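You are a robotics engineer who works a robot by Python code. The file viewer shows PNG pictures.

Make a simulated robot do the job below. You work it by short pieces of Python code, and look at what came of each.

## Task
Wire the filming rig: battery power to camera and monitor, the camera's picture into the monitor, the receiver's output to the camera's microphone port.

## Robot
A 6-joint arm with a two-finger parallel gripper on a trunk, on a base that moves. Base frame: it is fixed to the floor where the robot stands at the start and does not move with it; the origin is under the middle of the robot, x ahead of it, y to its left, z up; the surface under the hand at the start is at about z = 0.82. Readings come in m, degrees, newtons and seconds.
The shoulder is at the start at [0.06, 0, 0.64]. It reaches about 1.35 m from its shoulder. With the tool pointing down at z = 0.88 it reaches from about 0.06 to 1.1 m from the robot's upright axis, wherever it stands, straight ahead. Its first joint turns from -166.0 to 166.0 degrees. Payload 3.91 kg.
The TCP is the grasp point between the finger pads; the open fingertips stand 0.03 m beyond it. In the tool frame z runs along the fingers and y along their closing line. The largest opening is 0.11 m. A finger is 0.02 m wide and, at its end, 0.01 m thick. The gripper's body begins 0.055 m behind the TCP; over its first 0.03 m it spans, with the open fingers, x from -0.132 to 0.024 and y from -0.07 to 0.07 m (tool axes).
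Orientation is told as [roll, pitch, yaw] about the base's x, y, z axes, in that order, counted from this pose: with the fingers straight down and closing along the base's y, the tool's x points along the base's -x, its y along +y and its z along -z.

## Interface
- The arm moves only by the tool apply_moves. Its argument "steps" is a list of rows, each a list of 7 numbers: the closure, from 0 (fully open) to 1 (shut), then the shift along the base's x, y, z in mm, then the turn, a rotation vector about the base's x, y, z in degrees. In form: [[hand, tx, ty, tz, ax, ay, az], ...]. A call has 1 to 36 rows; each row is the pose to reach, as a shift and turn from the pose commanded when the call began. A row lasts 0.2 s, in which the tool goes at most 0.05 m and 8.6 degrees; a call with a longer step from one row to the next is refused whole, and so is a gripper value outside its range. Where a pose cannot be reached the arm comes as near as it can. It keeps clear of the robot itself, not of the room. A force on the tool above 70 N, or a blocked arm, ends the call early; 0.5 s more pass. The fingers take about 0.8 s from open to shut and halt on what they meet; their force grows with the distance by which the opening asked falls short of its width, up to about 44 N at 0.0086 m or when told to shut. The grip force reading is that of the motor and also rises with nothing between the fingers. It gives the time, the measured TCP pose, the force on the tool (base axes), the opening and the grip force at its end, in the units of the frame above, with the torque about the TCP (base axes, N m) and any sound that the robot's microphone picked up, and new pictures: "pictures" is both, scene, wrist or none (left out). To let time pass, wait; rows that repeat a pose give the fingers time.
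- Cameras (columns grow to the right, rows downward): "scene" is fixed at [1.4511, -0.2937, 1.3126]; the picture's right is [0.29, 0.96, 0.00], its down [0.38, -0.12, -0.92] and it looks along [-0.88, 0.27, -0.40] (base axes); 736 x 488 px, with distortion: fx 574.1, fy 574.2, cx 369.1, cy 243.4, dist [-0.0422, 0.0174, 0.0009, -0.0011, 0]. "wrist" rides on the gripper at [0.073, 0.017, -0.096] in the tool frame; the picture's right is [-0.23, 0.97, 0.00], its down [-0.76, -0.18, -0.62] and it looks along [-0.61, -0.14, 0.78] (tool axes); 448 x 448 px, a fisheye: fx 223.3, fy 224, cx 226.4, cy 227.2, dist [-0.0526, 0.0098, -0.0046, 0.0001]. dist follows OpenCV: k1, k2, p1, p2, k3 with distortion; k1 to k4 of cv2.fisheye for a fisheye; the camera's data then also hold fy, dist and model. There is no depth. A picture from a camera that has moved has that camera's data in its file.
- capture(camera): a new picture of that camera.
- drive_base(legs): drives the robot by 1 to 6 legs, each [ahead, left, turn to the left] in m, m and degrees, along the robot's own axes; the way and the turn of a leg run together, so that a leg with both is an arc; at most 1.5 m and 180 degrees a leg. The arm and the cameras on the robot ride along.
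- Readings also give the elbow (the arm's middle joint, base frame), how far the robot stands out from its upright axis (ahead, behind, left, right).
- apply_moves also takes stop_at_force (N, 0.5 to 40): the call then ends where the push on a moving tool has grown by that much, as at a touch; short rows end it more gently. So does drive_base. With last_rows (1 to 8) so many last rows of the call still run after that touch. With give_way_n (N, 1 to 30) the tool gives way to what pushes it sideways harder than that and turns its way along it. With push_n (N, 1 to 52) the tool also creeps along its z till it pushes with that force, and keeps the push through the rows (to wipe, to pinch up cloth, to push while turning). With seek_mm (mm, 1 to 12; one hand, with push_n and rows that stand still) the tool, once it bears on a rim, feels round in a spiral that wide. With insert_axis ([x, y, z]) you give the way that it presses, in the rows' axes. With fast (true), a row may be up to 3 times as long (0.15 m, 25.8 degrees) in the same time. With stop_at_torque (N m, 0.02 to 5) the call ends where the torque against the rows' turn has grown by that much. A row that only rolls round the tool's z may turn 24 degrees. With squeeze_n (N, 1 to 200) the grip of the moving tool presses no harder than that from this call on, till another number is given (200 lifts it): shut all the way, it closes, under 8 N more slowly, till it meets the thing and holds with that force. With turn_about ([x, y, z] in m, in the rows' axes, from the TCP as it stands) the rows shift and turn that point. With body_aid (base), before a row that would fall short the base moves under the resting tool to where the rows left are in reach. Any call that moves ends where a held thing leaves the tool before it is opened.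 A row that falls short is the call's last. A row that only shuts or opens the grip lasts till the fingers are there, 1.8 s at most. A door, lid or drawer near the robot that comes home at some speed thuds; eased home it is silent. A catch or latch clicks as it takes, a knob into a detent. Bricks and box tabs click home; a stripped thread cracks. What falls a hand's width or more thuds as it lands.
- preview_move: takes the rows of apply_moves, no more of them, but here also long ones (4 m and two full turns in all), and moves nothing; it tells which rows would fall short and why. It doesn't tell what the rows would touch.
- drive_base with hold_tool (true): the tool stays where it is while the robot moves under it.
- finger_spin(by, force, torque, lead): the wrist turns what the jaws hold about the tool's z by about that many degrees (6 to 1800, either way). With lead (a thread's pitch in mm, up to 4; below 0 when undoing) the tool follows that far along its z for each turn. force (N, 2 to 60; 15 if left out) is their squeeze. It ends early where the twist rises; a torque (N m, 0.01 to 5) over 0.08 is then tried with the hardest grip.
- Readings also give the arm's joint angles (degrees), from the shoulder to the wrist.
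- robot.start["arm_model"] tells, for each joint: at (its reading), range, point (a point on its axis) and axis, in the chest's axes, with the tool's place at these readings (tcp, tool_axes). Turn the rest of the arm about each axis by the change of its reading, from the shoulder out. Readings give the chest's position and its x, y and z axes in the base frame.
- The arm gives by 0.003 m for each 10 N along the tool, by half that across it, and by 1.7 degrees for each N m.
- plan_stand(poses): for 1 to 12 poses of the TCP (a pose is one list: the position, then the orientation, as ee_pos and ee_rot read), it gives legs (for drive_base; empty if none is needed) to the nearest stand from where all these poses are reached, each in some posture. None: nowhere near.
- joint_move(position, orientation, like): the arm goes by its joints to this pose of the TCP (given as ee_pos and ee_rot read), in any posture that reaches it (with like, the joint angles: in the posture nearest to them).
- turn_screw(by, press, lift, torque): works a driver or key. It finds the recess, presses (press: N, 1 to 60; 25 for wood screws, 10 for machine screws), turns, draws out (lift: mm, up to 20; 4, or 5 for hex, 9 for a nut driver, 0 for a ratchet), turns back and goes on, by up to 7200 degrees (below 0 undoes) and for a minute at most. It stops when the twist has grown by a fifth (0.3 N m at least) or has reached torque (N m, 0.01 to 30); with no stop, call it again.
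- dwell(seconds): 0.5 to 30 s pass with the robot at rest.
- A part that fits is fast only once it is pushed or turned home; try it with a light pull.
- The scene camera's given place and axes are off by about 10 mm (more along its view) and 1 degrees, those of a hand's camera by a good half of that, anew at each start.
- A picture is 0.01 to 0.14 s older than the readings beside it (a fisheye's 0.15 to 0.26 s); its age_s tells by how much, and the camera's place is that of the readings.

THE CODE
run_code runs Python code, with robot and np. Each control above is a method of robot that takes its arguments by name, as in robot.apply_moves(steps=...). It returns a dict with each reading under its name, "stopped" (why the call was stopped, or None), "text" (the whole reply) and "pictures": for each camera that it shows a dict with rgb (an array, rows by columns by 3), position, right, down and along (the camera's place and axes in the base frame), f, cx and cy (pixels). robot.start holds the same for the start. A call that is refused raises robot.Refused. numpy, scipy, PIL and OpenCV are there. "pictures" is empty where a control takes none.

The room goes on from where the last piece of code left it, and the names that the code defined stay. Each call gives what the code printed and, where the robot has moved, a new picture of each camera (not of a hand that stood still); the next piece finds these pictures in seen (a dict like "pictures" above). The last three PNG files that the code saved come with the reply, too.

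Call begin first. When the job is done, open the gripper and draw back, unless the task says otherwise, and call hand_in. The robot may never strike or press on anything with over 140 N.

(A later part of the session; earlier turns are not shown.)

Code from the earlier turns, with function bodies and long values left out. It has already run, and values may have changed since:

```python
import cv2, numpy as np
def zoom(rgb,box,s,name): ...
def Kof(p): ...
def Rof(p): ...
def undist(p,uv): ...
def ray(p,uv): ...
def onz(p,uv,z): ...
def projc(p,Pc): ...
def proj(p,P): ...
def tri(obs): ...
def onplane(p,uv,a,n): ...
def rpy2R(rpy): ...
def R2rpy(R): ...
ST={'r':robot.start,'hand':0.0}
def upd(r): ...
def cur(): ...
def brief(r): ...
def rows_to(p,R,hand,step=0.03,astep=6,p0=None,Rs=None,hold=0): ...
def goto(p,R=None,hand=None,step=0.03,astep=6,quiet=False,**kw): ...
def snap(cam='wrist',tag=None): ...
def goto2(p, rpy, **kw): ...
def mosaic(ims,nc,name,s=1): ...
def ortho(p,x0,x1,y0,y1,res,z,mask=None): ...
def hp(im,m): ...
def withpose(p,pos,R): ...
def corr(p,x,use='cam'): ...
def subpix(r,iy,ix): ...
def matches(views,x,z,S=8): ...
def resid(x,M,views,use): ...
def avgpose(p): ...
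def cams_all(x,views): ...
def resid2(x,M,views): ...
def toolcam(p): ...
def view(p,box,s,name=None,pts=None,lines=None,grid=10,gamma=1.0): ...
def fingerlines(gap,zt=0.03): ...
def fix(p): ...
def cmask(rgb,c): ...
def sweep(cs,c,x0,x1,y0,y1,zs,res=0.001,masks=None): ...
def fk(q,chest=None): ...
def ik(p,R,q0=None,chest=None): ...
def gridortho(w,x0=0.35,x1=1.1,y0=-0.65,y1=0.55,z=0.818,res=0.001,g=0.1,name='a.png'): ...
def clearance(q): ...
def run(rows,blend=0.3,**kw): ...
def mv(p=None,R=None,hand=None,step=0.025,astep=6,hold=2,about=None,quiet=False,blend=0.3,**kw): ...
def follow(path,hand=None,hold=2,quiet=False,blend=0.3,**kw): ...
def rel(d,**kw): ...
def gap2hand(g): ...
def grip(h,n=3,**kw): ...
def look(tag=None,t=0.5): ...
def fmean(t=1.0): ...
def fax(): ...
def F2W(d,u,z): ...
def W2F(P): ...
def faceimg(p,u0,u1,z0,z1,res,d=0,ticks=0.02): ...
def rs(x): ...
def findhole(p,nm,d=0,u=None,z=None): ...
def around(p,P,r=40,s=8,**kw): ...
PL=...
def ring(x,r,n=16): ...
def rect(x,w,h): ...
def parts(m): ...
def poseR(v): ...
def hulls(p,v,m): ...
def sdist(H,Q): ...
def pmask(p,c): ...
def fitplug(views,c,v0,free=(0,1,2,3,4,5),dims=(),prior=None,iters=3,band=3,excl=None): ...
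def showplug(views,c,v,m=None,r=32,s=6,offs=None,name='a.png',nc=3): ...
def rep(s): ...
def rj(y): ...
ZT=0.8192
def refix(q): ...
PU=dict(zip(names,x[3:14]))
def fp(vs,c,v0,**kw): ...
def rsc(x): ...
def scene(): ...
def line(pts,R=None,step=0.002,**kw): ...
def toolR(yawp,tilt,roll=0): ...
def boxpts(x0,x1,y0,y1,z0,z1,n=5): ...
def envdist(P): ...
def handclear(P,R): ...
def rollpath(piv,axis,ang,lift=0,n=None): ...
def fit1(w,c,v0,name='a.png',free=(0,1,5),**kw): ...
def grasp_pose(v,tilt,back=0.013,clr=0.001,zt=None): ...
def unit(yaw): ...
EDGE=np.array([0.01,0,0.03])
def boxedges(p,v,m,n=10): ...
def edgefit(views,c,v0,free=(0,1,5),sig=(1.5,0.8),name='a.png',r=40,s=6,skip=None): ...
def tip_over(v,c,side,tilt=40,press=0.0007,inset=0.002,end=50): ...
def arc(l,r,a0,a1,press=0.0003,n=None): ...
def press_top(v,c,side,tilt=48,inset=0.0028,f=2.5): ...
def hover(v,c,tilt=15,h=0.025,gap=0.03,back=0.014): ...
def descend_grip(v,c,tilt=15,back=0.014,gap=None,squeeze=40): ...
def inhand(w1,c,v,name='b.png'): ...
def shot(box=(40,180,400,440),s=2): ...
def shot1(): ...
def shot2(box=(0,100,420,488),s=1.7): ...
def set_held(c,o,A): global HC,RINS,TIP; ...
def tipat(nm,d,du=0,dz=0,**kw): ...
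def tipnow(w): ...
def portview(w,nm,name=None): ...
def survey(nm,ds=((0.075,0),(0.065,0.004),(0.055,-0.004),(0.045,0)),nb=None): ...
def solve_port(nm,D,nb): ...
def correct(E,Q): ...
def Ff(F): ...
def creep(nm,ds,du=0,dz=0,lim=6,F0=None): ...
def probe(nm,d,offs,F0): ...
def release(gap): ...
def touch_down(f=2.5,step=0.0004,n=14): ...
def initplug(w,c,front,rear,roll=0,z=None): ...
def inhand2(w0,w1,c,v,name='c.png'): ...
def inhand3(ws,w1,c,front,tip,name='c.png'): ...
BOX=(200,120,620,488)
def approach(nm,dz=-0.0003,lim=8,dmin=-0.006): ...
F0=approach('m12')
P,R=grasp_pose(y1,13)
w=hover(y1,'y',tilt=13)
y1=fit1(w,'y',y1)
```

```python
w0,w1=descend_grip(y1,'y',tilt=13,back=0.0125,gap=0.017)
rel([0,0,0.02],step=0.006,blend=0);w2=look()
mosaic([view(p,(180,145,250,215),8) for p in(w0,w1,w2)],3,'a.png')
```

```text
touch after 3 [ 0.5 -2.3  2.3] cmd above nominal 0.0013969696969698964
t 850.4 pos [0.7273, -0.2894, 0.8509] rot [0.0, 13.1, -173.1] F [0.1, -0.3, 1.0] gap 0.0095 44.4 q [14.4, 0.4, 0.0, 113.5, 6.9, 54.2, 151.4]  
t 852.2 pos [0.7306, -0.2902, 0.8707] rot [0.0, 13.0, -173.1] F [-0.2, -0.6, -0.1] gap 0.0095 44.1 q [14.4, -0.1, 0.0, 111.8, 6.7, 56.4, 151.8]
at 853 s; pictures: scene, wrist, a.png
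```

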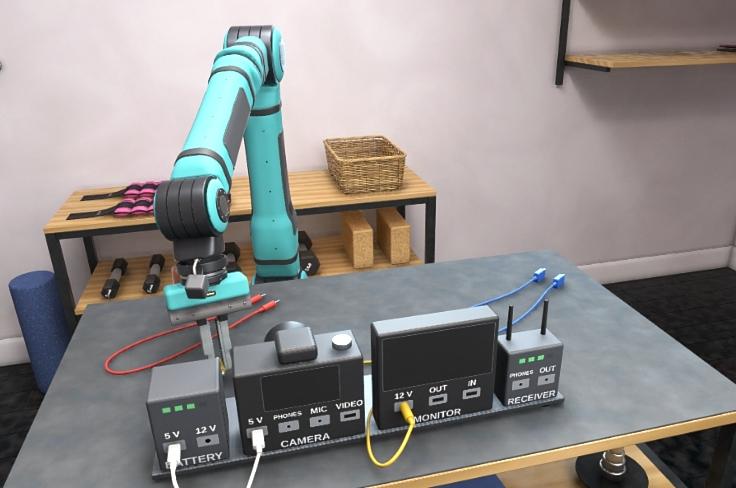

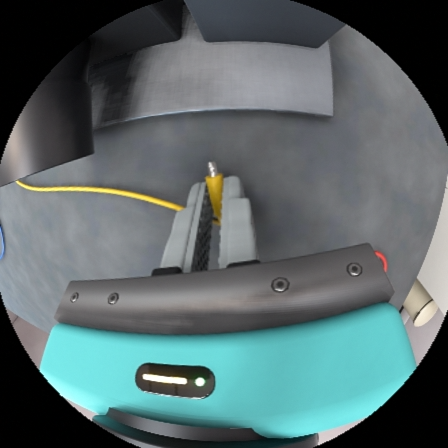

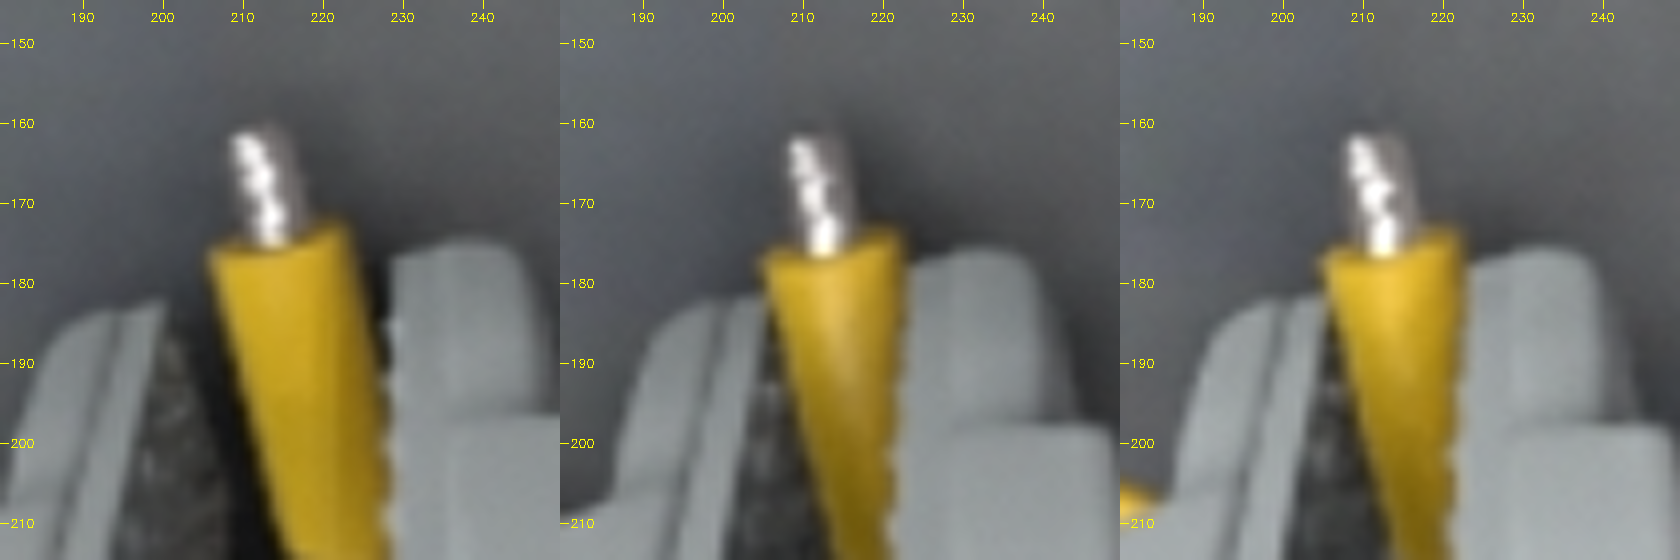

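```python
HO,HA=inhand3([w0,w1],w1,'y',(213.3,175.0),(210.8,161),name='b.png');set_held('y',HO,HA);ims=[]
mv([0.69,-0.22,0.96],toolR(20,5),step=0.015,quiet=True)
mv([0.72,-0.12,1.10],toolR(50,0),step=0.015,quiet=True);ims.append(shot2(BOX))
mv([0.88,-0.12,1.16],toolR(90,-8),step=0.015,quiet=True);ims.append(shot2(BOX))
mv([1.04,-0.12,1.10],toolR(140,-8),step=0.015,quiet=True);ims.append(shot2(BOX))
mv([1.06,-0.22,1.0],toolR(176.2,0),step=0.015);ims.append(shot2(BOX))
mosaic(ims,2,'a.png')
```

```text
front [0.0128 0.0001 0.0302] tip [0.0217 0.0005 0.0323] pin len 0.009100278284627636 axis [0.9737 0.     0.2277] tcp z [np.float64(0.8508), np.float64(0.8508)]
TIP [0.0221 0.     0.0324] tilt 13.163708103051425
t 868.0 pos [1.0612, -0.2219, 0.9976] rot [0.1, 0.1, -4.0] F [-0.5, -0.2, -0.2] gap 0.0095 43.9 q [2.7, 36.1, 0.0, 46.4, 0.1, 97.3, -2.5]
at 869 s; pictures: scene, wrist, b.png, a.png
```

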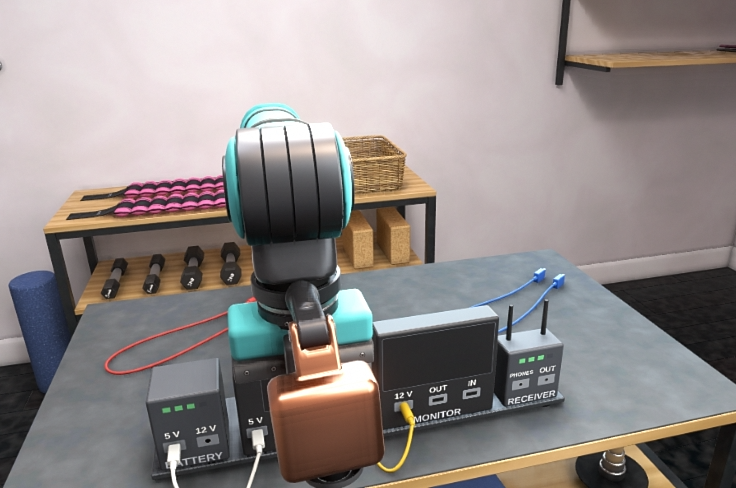

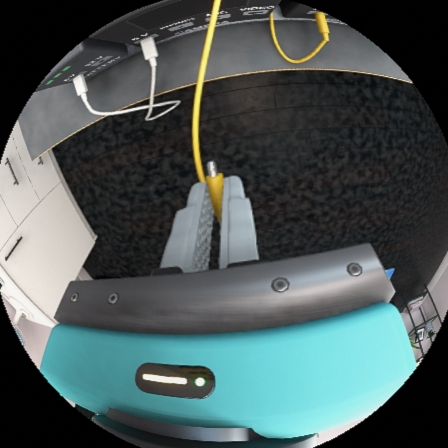

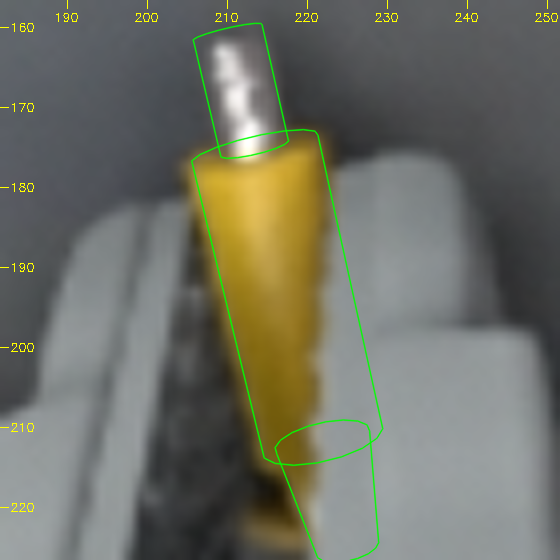

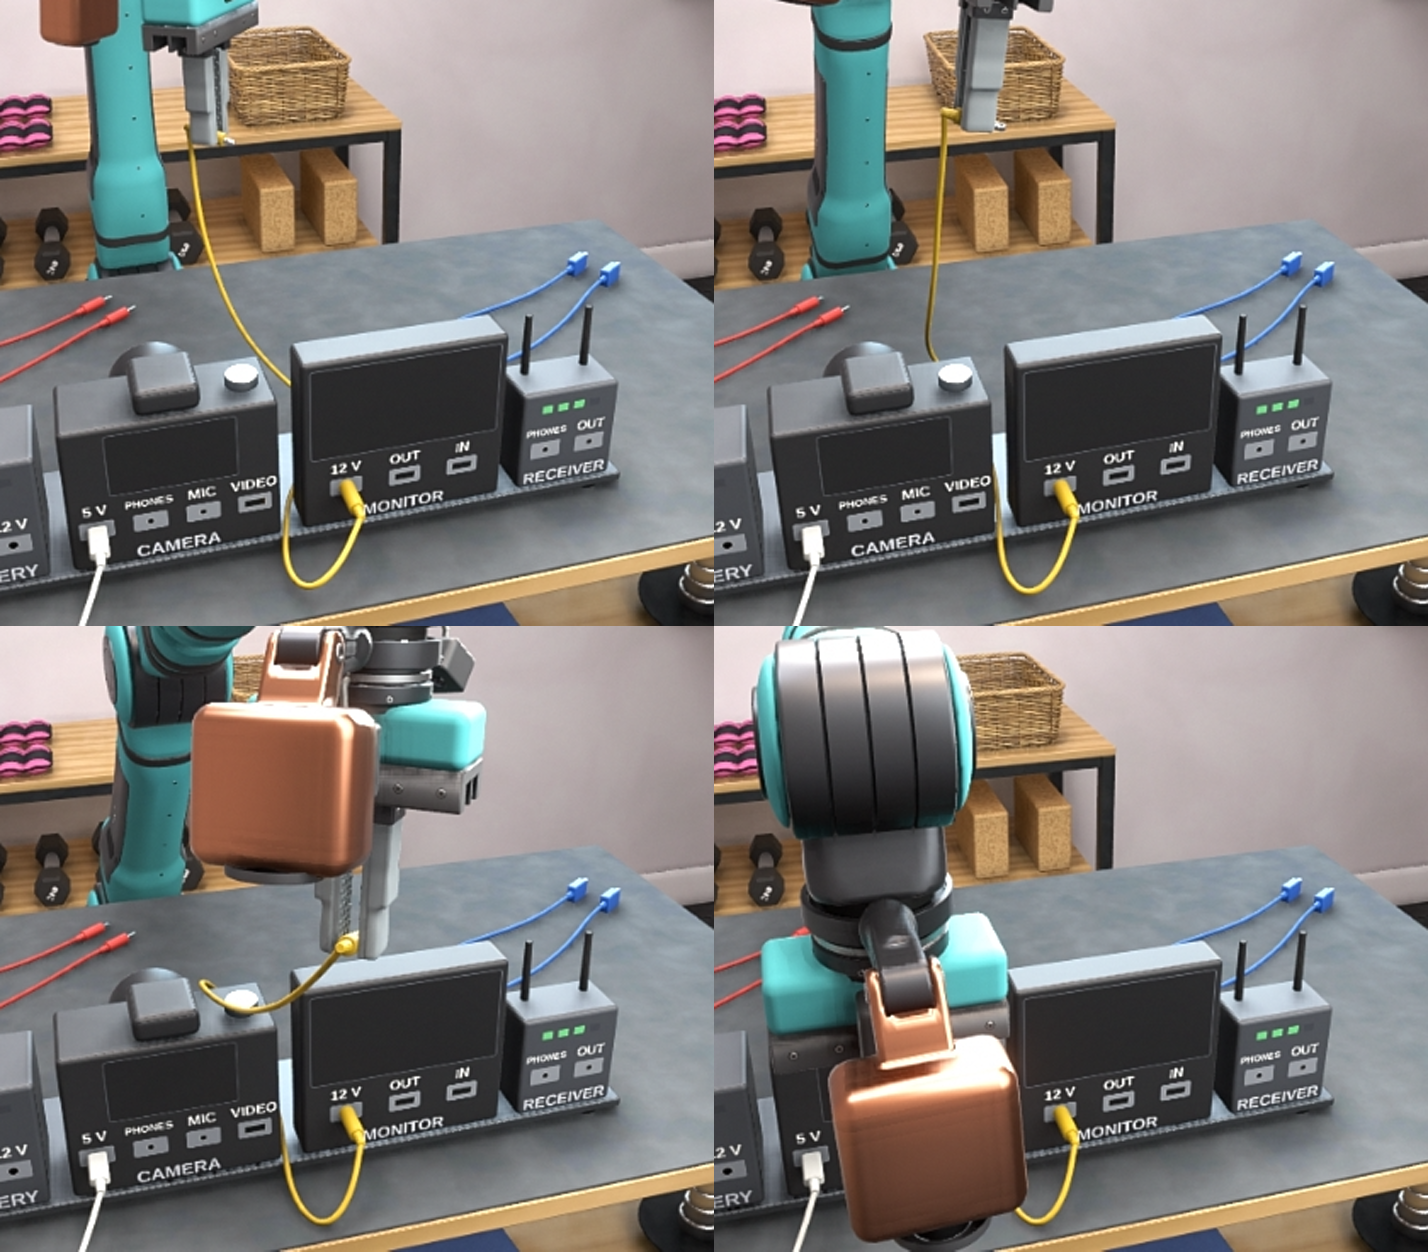

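```python
ims=[];BOX=(200,0,620,488)
def shot3(): upd(robot.dwell(seconds=0.5));return view(scene(),BOX,1.3,grid=0)
mv([1.0,-0.15,1.12],toolR(150,-12),step=0.015,quiet=True);ims.append(shot3())
mv([0.92,-0.07,1.24],toolR(130,-28),step=0.015,quiet=True);ims.append(shot3())
mv([0.92,-0.06,1.31],toolR(150,-38),step=0.015);ims.append(shot3())
mosaic(ims,3,'a.png')
```

```text
t 877.3 pos [0.9209, -0.0607, 1.3115] rot [-0.2, -38.0, -29.7] F [0.1, -0.8, -0.3] gap 0.0095 43.8 q [-13.9, 15.7, 0.0, 48.7, -23.6, 84.9, 35.6]
at 878 s; pictures: scene, wrist, a.png
```

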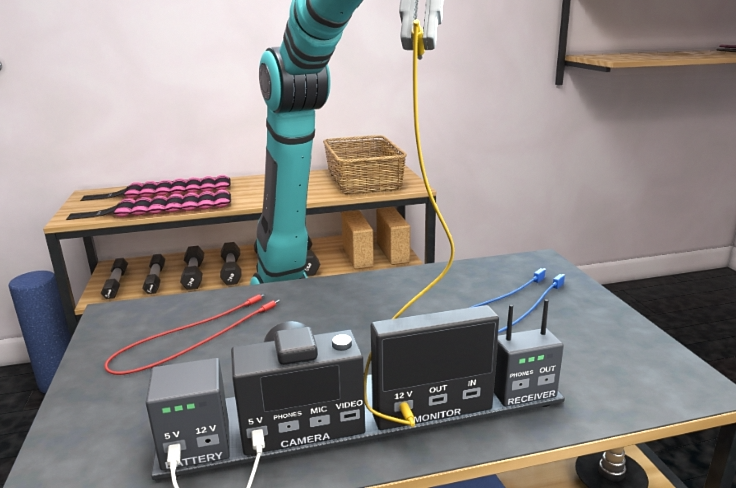

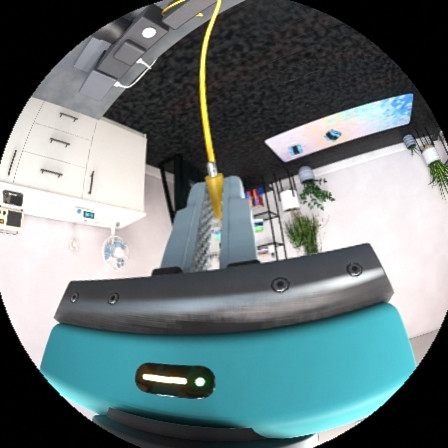

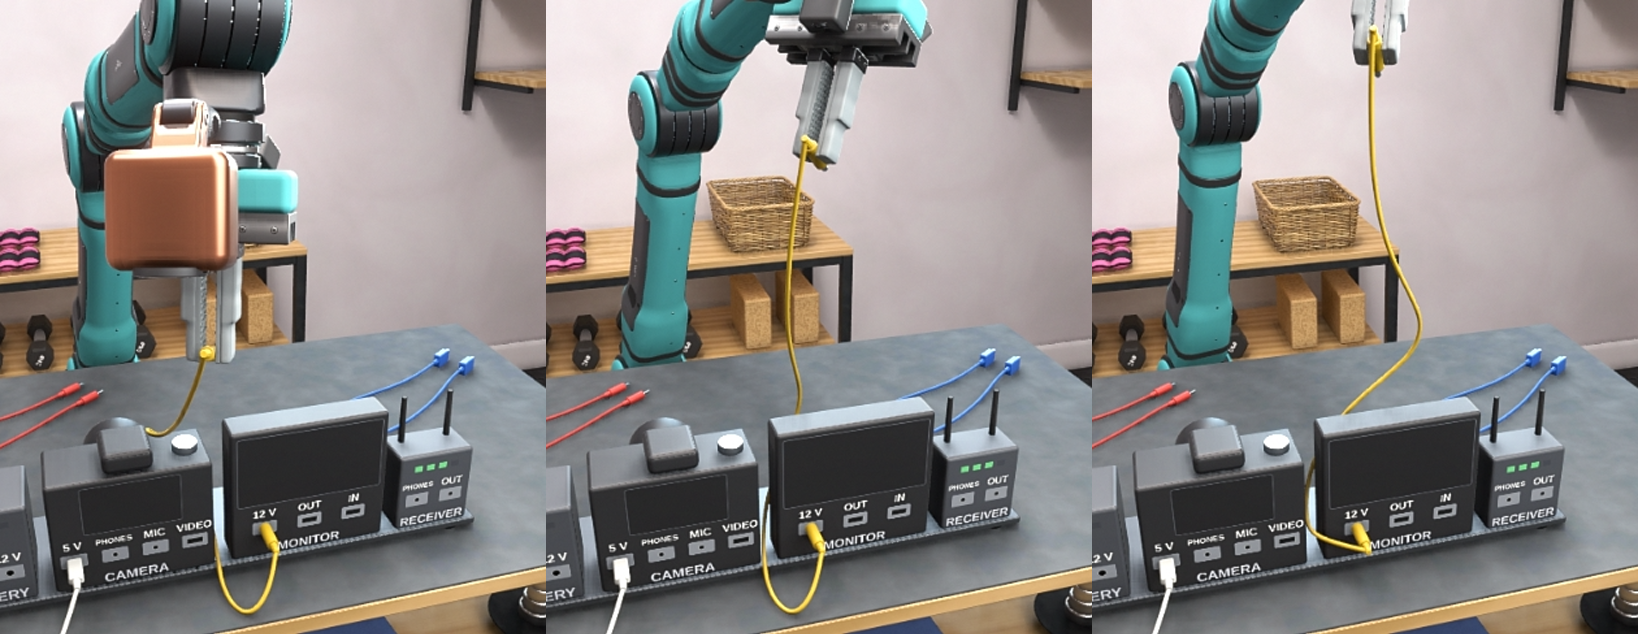

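```python
ims=[]
mv([1.0,-0.16,1.31],toolR(170,-45),step=0.012,quiet=True);ims.append(shot3())
mv([1.11,-0.18,1.24],toolR(176,-45),step=0.012,quiet=True);ims.append(shot3())
mv([1.12,-0.20,1.08],toolR(176,-30),step=0.012);ims.append(shot3())
mosaic(ims,3,'a.png')
```

```text
t 888.9 pos [1.1195, -0.1996, 1.0794] rot [0.1, -30.3, -4.0] F [-0.5, 0.2, -0.4] gap 0.0095 44.0 q [1.2, 30.8, 0.0, 49.6, 0.8, 69.0, -1.3]
at 889 s; pictures: scene, wrist, a.png
```

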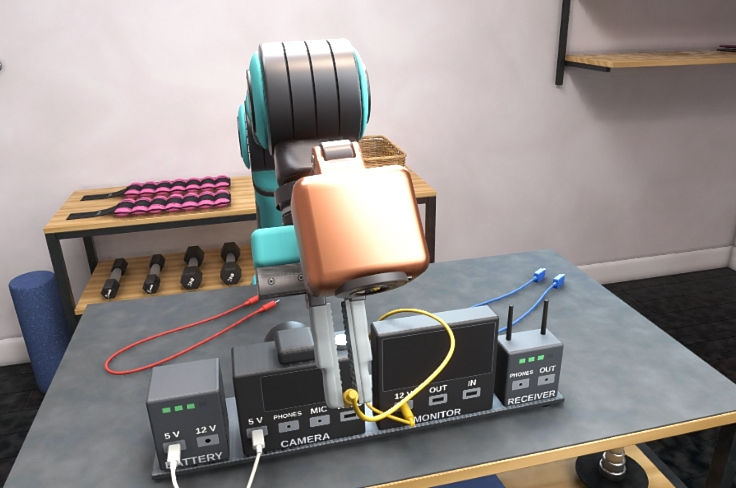

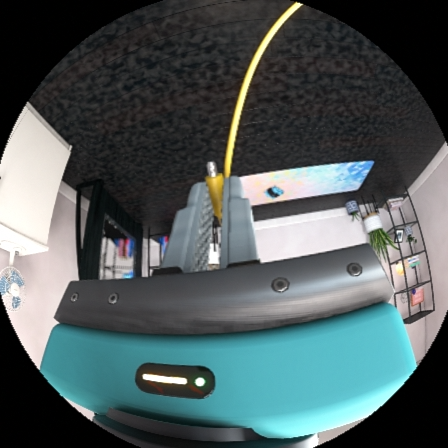

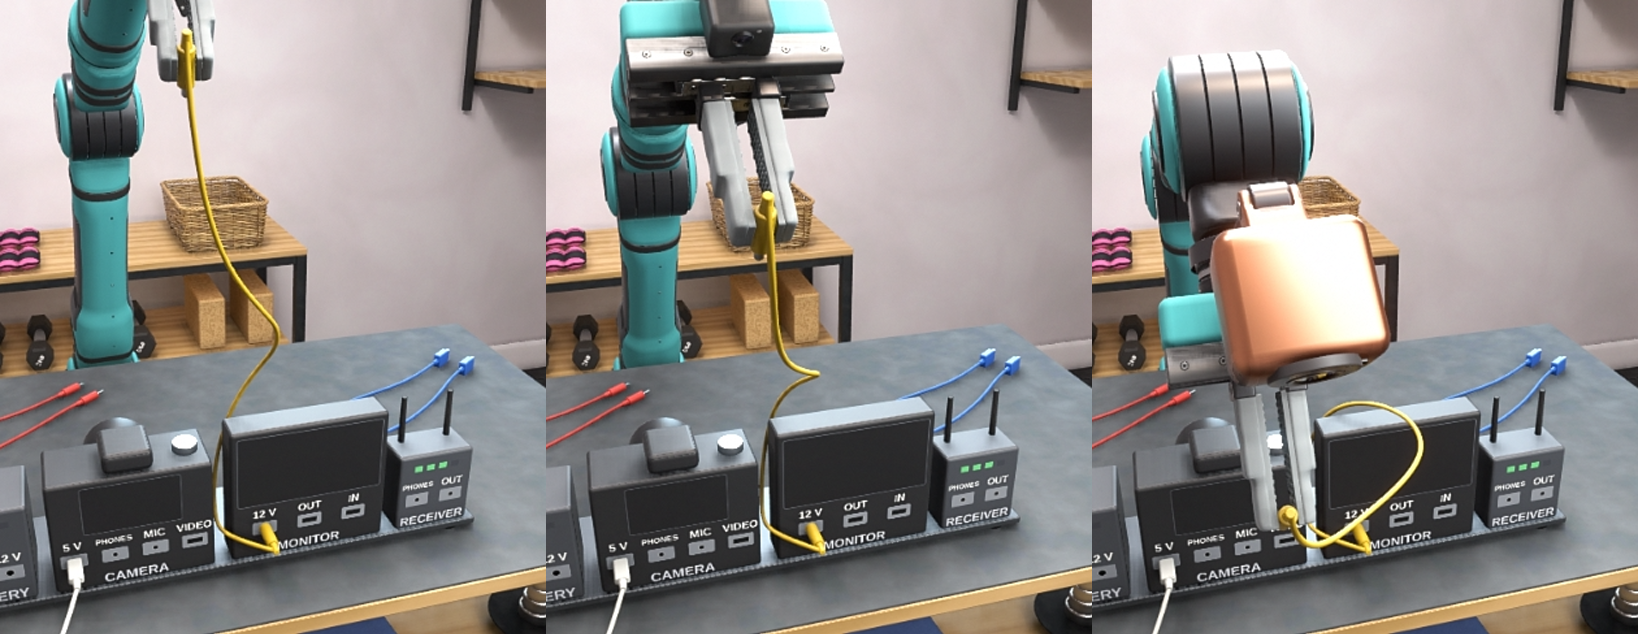

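```python
ims=[];BOX=(0,0,620,488)
def shot3(): upd(robot.dwell(seconds=0.5));return view(scene(),BOX,0.9,grid=0)
for p in([1.05,-0.30,1.14],[1.0,-0.40,1.18],[0.99,-0.45,1.19]):
    r=mv(p,toolR(176,-25),step=0.01,quiet=True,stop_at_force=3.5);ims.append(shot3())
    if r['stopped']: break
brief(ST['r']);mosaic(ims,3,'a.png')
```

```text
t 905.7 pos [0.9888, -0.4494, 1.1887] rot [0.0, -25.0, -4.2] F [-0.3, 0.1, 0.2] gap 0.0095 44.1 q [19.4, 30.0, 0.0, 37.8, 8.0, 88.2, -17.6]
at 906 s; pictures: scene, wrist, a.png
```

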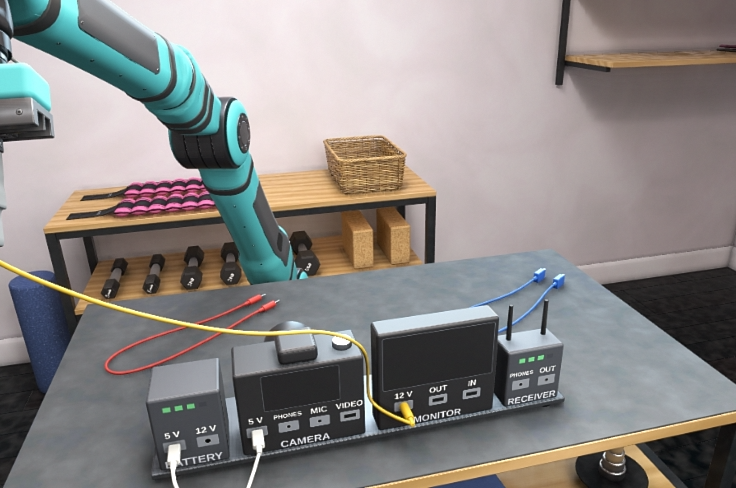

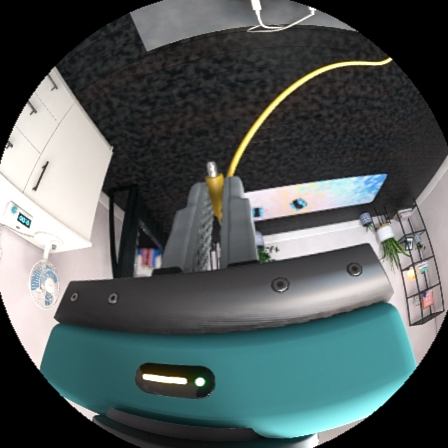

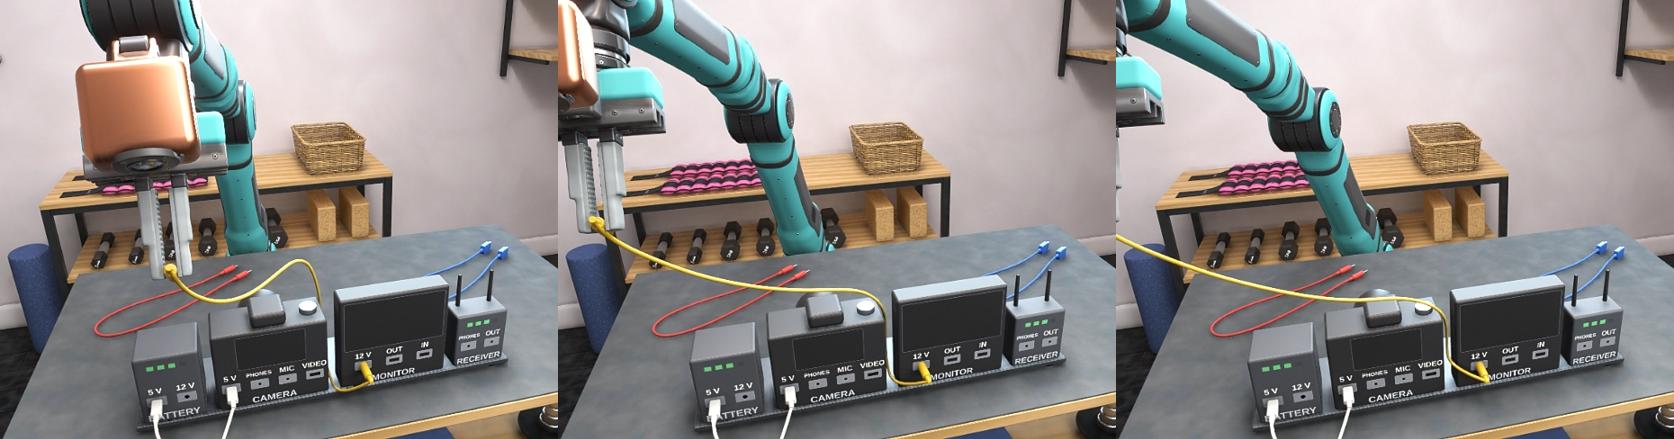

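```python
ims=[]
for p in([1.09,-0.49,1.10],[1.12,-0.53,1.0],[1.12,-0.55,0.92]):
    r=mv(p,toolR(165,-38),step=0.01,quiet=True,stop_at_force=3.5);ims.append(shot3())
    if r['stopped']: break
brief(ST['r']);mosaic(ims,3,'a.png')
```

```text
t 922.4 pos [1.1202, -0.5518, 0.9213] rot [0.3, -38.0, -15.2] F [0.1, 0.5, -0.4] gap 0.0095 44.3 q [21.3, 37.0, 0.0, 57.6, 8.5, 47.9, -13.6]
at 922 s; pictures: scene, wrist, a.png
```

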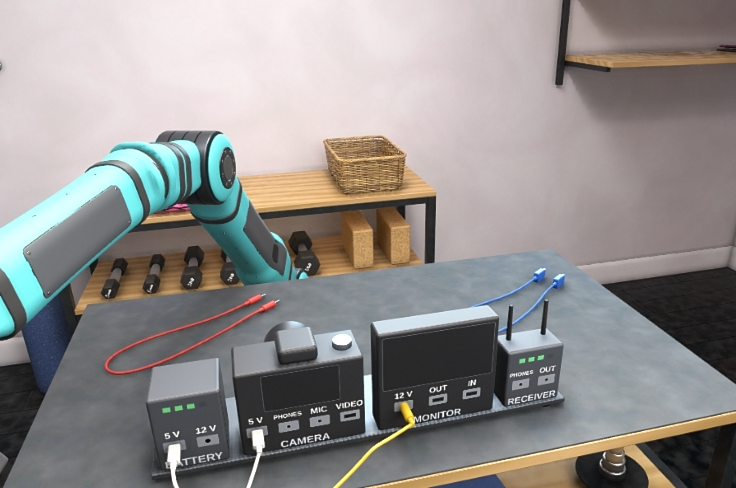

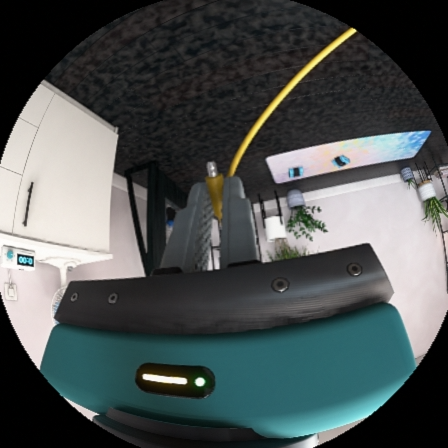

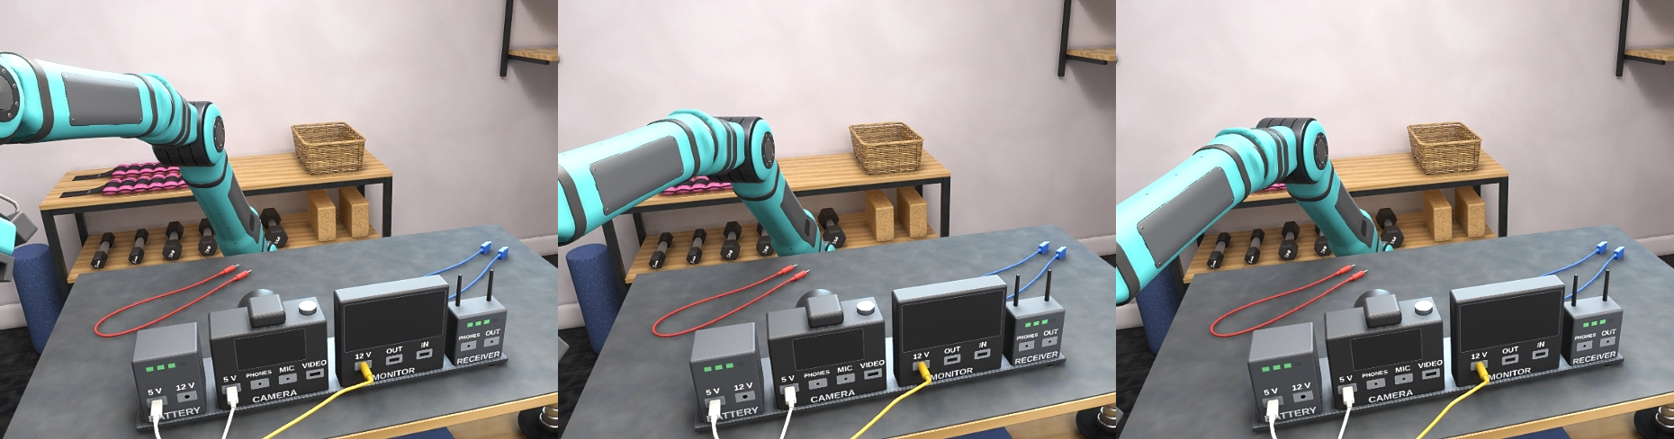

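```python
mv([1.10,-0.42,0.94],toolR(176,-20),step=0.012,quiet=True)
mv([1.05,-0.33,0.94],toolR(176,2),step=0.012,quiet=True);w=look()
mosaic([view(p,(180,145,250,215),8) for p in(w2,w)],2,'b.png');view(w,(0,0,448,300),2.5,'c.png',grid=50);
```

```text
at 929 s; pictures: scene, wrist, b.png, c.png
```

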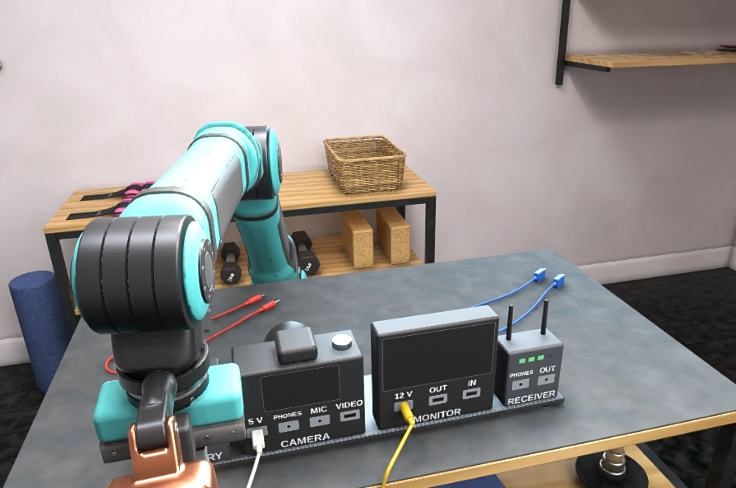

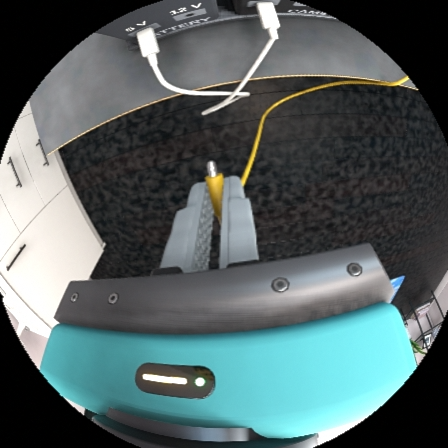

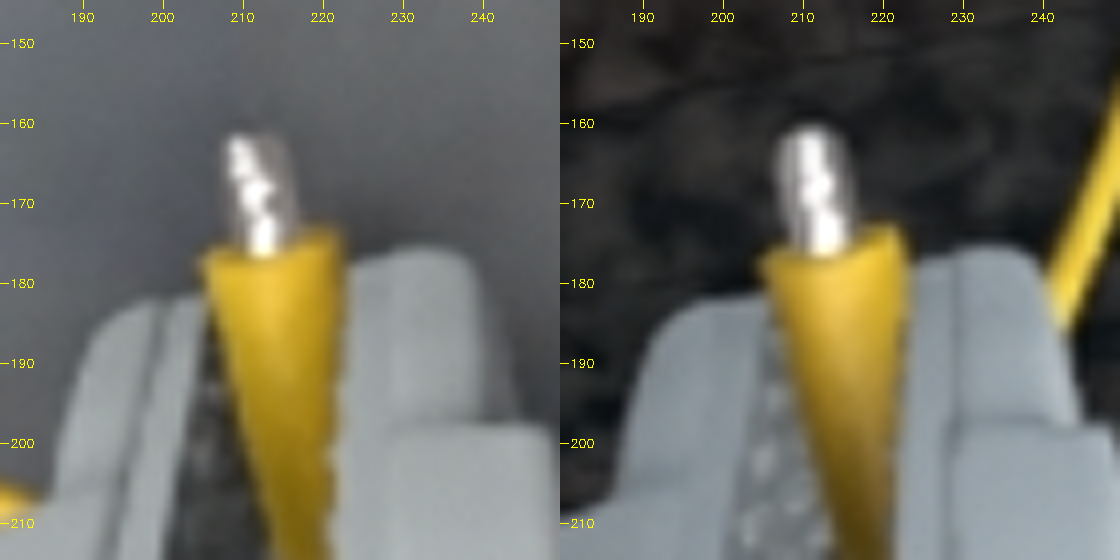

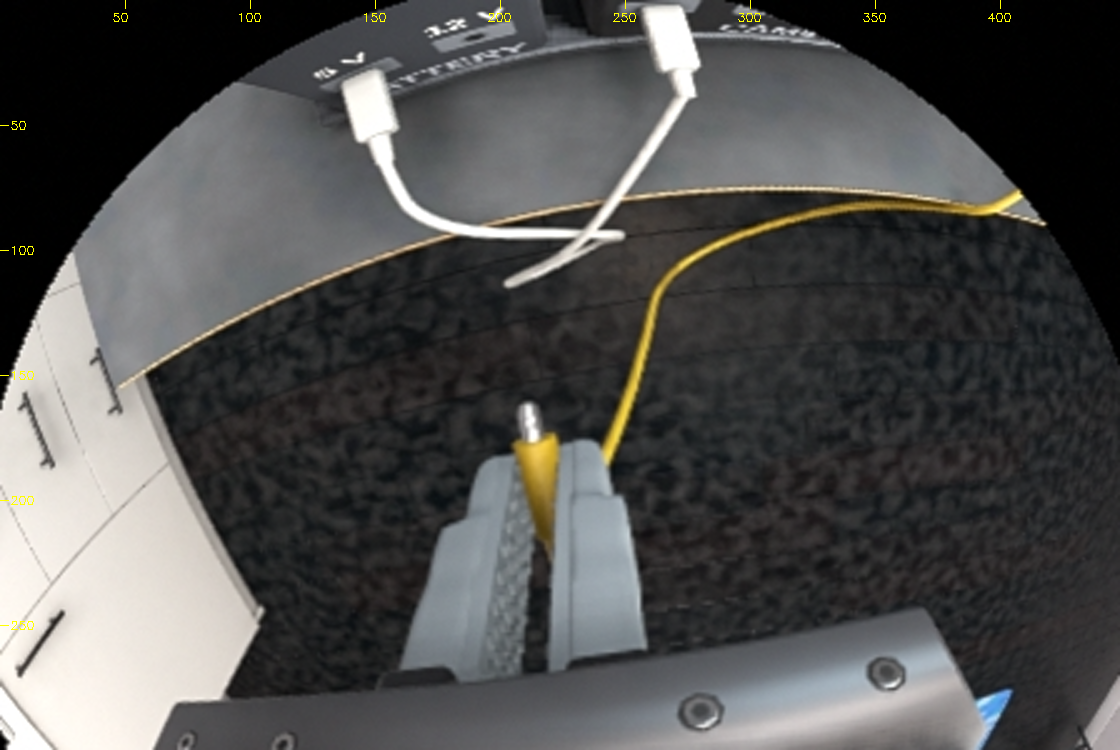

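```python
USED={'b5','c5','m12'}
def survey(nm,ds=((0.075,0),(0.065,0.004),(0.055,-0.004),(0.045,0)),nb=None):
    nb=nb or [k for k in sorted(PU,key=lambda k:abs(PU[k]-PU[nm])) if k not in USED][:3];D=[]
    for d,du in ds:
        tipat(nm,d,du,step=0.006,blend=0,quiet=True,hold=3);w=look();D.append((w,ST['cmd']))
    return solve_port(nm,D,nb),D
F0=approach('b12')
```

```text
kin: true-cmd [-0.96 -0.68 -0.41] sd [1.16 0.51 0.46] rot [ 0.07 -0.06 -0.04]
vision 7 tip true-cmd (d,u,z) mm [-0.85 -0.32 -0.61] sd [0.29 0.18 0.29] res 6.5
prior 7 tip true-cmd (d,u,z) mm [-0.87 -0.33 -0.59] sd [0.26 0.18 0.27] res 6.4
clear 0.00890435003441088
cmd d 2.0 | meas d 1.2 du -1.2 dz 0.4 | F [-0.7  0.3  0.3] [-0.03 -0.01  0.  ] []
cmd d 1.0 | meas d 1.2 du -1.2 dz 0.4 | F [0.4 0.5 1.1] [ 0.02 -0.03  0.01] []
cmd d 0.0 | meas d -1.1 du 0.2 dz -1.4 | F [ 1.5 -2.2 -0.7] [-0.02 -0.01  0.05] []
cmd d -1.0 | meas d -1.9 du 0.3 dz 0.3 | F [ 1.4 -1.4 -1.4] [-0.03 -0.1   0.01] []
cmd d -2.0 | meas d -2.8 du -0.5 dz 0.3 | F [2.6 0.2 1.1] [ 0.03 -0.04  0.01] []
cmd d -3.0 | meas d -3.2 du -0.5 dz 0.4 | F [ 2.9 -0.  -1.1] [ 0.05 -0.1   0.01] []
cmd d -4.0 | meas d -2.0 du -1.1 dz 0.3 | F [ 4.1  0.3 -1. ] [ 0.03 -0.16 -0.02] []
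cmd d -5.0 | meas d -3.1 du -0.8 dz -0.6 | F [ 6.  -2.3  0.6] [-0.04 -0.09  0.06] []
cmd d -6.0 | meas d -4.9 du -0.4 dz 0.1 | F [ 6.6 -0.7 -0.8] [-0.05 -0.23  0.02] []
at 955 s; pictures: scene, wrist, a.png
```

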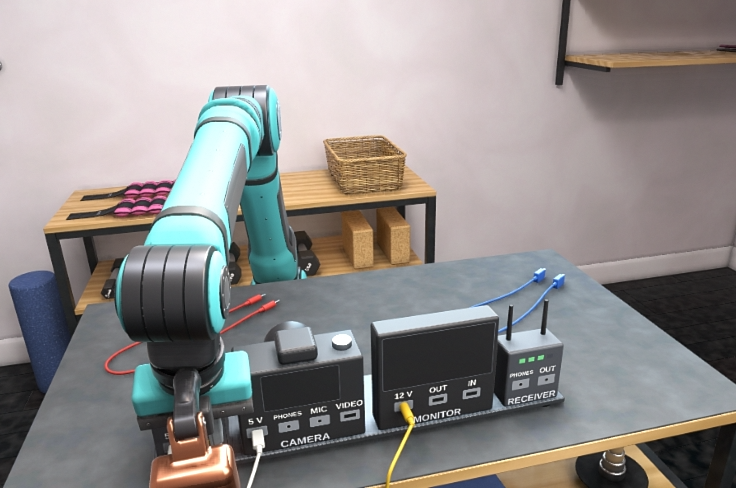

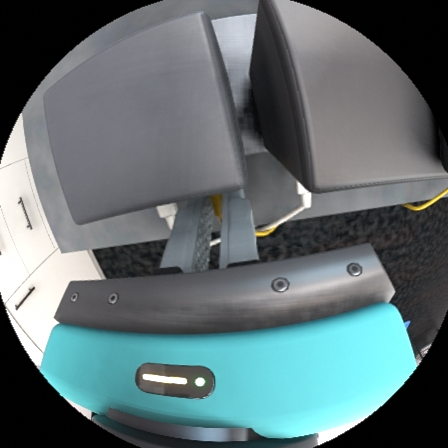

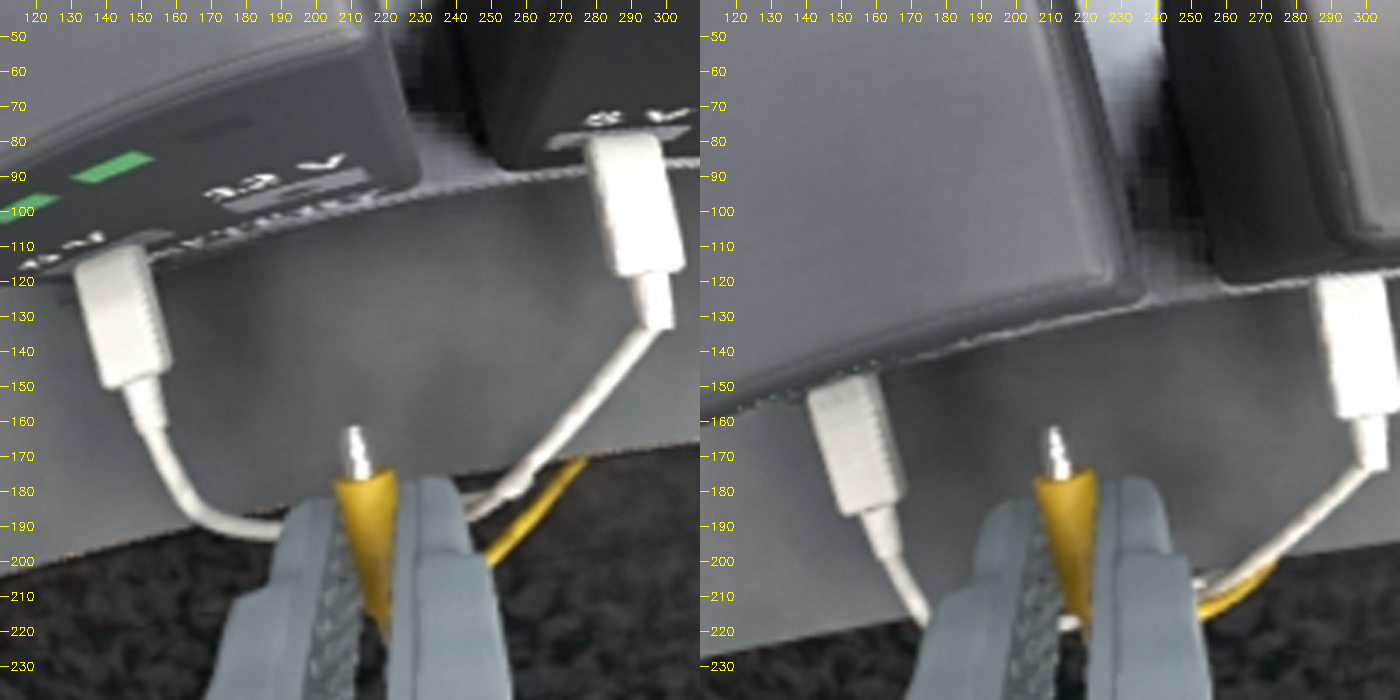

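```python
def cmd_d(): P,R=ST['cmd'];return W2F(P+R@TIP)[0]
def unload(nm,F0,du=0,dz=-0.0005,pull=1.5):
    for i in range(14):
        F=Ff(fmean(0.8)-F0)[0]
        if F<-pull: break
        tipat(nm,cmd_d()+float(np.clip((F+pull+0.8)/4500,0.0003,0.002)),du,dz,step=0.001,blend=0,quiet=True,hold=1)
    P,R=cur();print('pull %.1f N at cmd d %.1f meas d %.1f'%(F,cmd_d()*1000,W2F(P+R@TIP)[0]*1000))
    tipat(nm,cmd_d()+F/4500-0.0002,du,dz,step=0.001,blend=0,quiet=True,hold=1)
creep('b12',np.arange(-0.007,-0.0161,-0.001),dz=-0.0005,lim=16,F0=F0);
```

```text
cmd d -7.0 | meas d -4.1 du -0.1 dz -1.1 | F [ 9.4 -1.8  1.2] [-0.05 -0.17  0.01] []
cmd d -8.0 | meas d -4.5 du -0.1 dz -1.0 | F [11.5 -1.6  0. ] [-0.05 -0.31  0.03] []
cmd d -9.0 | meas d -8.0 du -0.1 dz -0.2 | F [ 8.4 -1.3  2.8] [-0.07 -0.18  0.04] []
cmd d -10.0 | meas d -8.6 du 0.3 dz -0.9 | F [ 9.3 -1.6 -1. ] [-0.06 -0.22  0.04] ['heard: snap']
cmd d -11.0 | meas d -8.6 du 0.3 dz -0.9 | F [ 9.  -1.1  0.2] [-0.09 -0.19  0.04] []
cmd d -12.0 | meas d -8.5 du 0.1 dz 0.4 | F [ 8.9 -1.1 -0.1] [-0.04 -0.2   0.05] []
cmd d -13.0 | meas d -8.9 du 0.1 dz 0.3 | F [12.5 -0.8 -0.5] [-0.06 -0.3   0.02] []
cmd d -14.0 | meas d -9.5 du 0.0 dz -0.2 | F [17.2 -1.4 -1. ] [-0.1  -0.38  0.05] []
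at 965 s; pictures: scene, wrist
```

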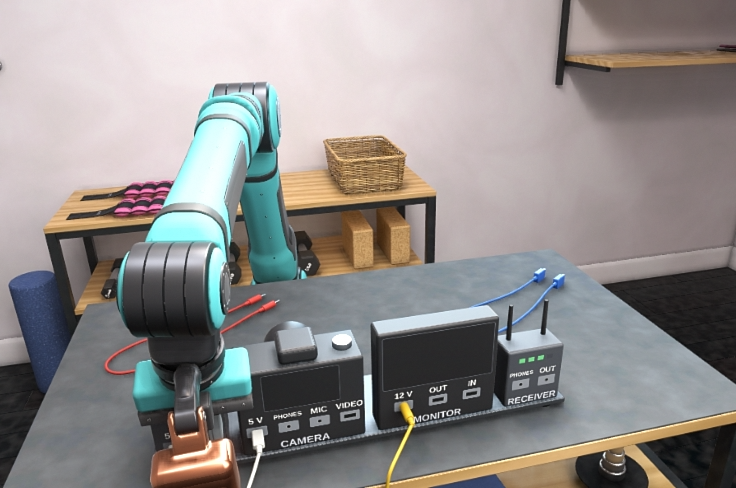

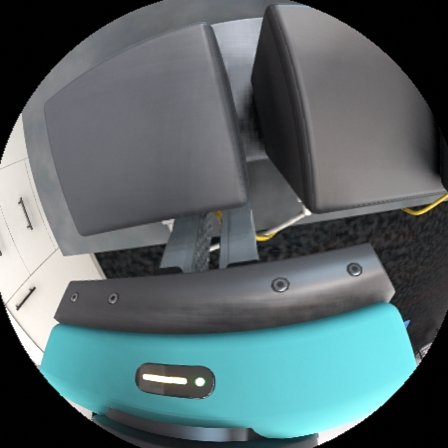

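```python
unload('b12',F0);w=release(0.017);USED.add('b12')
view(w,(110,20,310,220),4,'b.png')
mv([0.99,-0.28,1.05],[0,0,0],hand=0,quiet=True);mv([0.70,0.10,1.05],quiet=True);mv([0.66,0.33,0.90],[0,10,10],quiet=True);wa=look()
mv([0.63,0.33,0.885],[0,-20,30],quiet=True);wb=look()
PL['b'].update(L=0.027,W=0.019,H=0.0105)
bB=edgefit([wa,wb],'b',[0.632,0.359,ZT+0.0095,90,0,119.6],free=(0,1,2,5),name='a.png')
bA=edgefit([wa,wb],'b',[0.600,0.340,ZT+0.0095,90,0,119.6],free=(0,1,2,5),sig=(2.5,1.5,0.8),name='c.png')
for v,side in((bB,-1),(bB,1),(bA,1)):
    for t in(45,35):
        R=toolR(v[5]+90*side,-t);P=v[:3]+[0,0,0.01]-R@EDGE;print(side,t,ik(P,R,[-40,10,0,100,0,90,0 if side>0 else -150]),handclear(P,R))
```

```text
pull -6.2 N at cmd d -8.6 meas d -9.5
t 973.2 pos [0.9305, -0.3138, 0.8913] rot [-0.5, 13.5, -3.9] F [-0.1, -0.3, -0.3] gap 0.0174 0.0 q [9.5, 27.1, 0.0, 73.0, -2.6, 92.7, -9.3]  
b [  0.6323   0.3591   0.8299  90.       0.     120.7577] -155.0
b [  0.5978   0.3393   0.8299  90.       0.     120.1834] -163.6
-1 45 (array([ -45.0655,   26.7954,    0.    ,   82.1103,    8.2646,  115.3102, -169.0333]), np.float64(2.6567319734874027e-11)) 0.042668669712825014
-1 35 (array([ -45.4828,   23.0925,    0.    ,   85.1605,    6.5657,  106.0847, -169.2364]), np.float64(5.185491384920824e-12)) 0.06701599954372617
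1 45 (array([-51.3132,  -1.7363,   0.    , 120.1418, -34.1573,  21.1652,  44.3935]), np.float64(1.0582327907687038e-11)) 0.042668669712825014
1 35 (array([-50.3582,   0.2399,   0.    , 115.1982, -17.1639,  31.6695,  27.8203]), np.float64(3.0686151003100984e-13)) 0.06701599954372617
1 45 (array([-52.8845,  -5.2903,   0.    , 123.7716, -37.0993,  22.204 ,  48.6597]), np.float64(4.635154808181982e-12)) 0.04264549399488038
1 35 (array([-51.7351,  -3.3091,   0.    , 118.9632, -19.1225,  32.0134,  31.1171]), np.float64(2.947343156042454e-13)) 0.06699282382578142
at 989 s; pictures: scene, wrist, b.png, a.png, c.png
```

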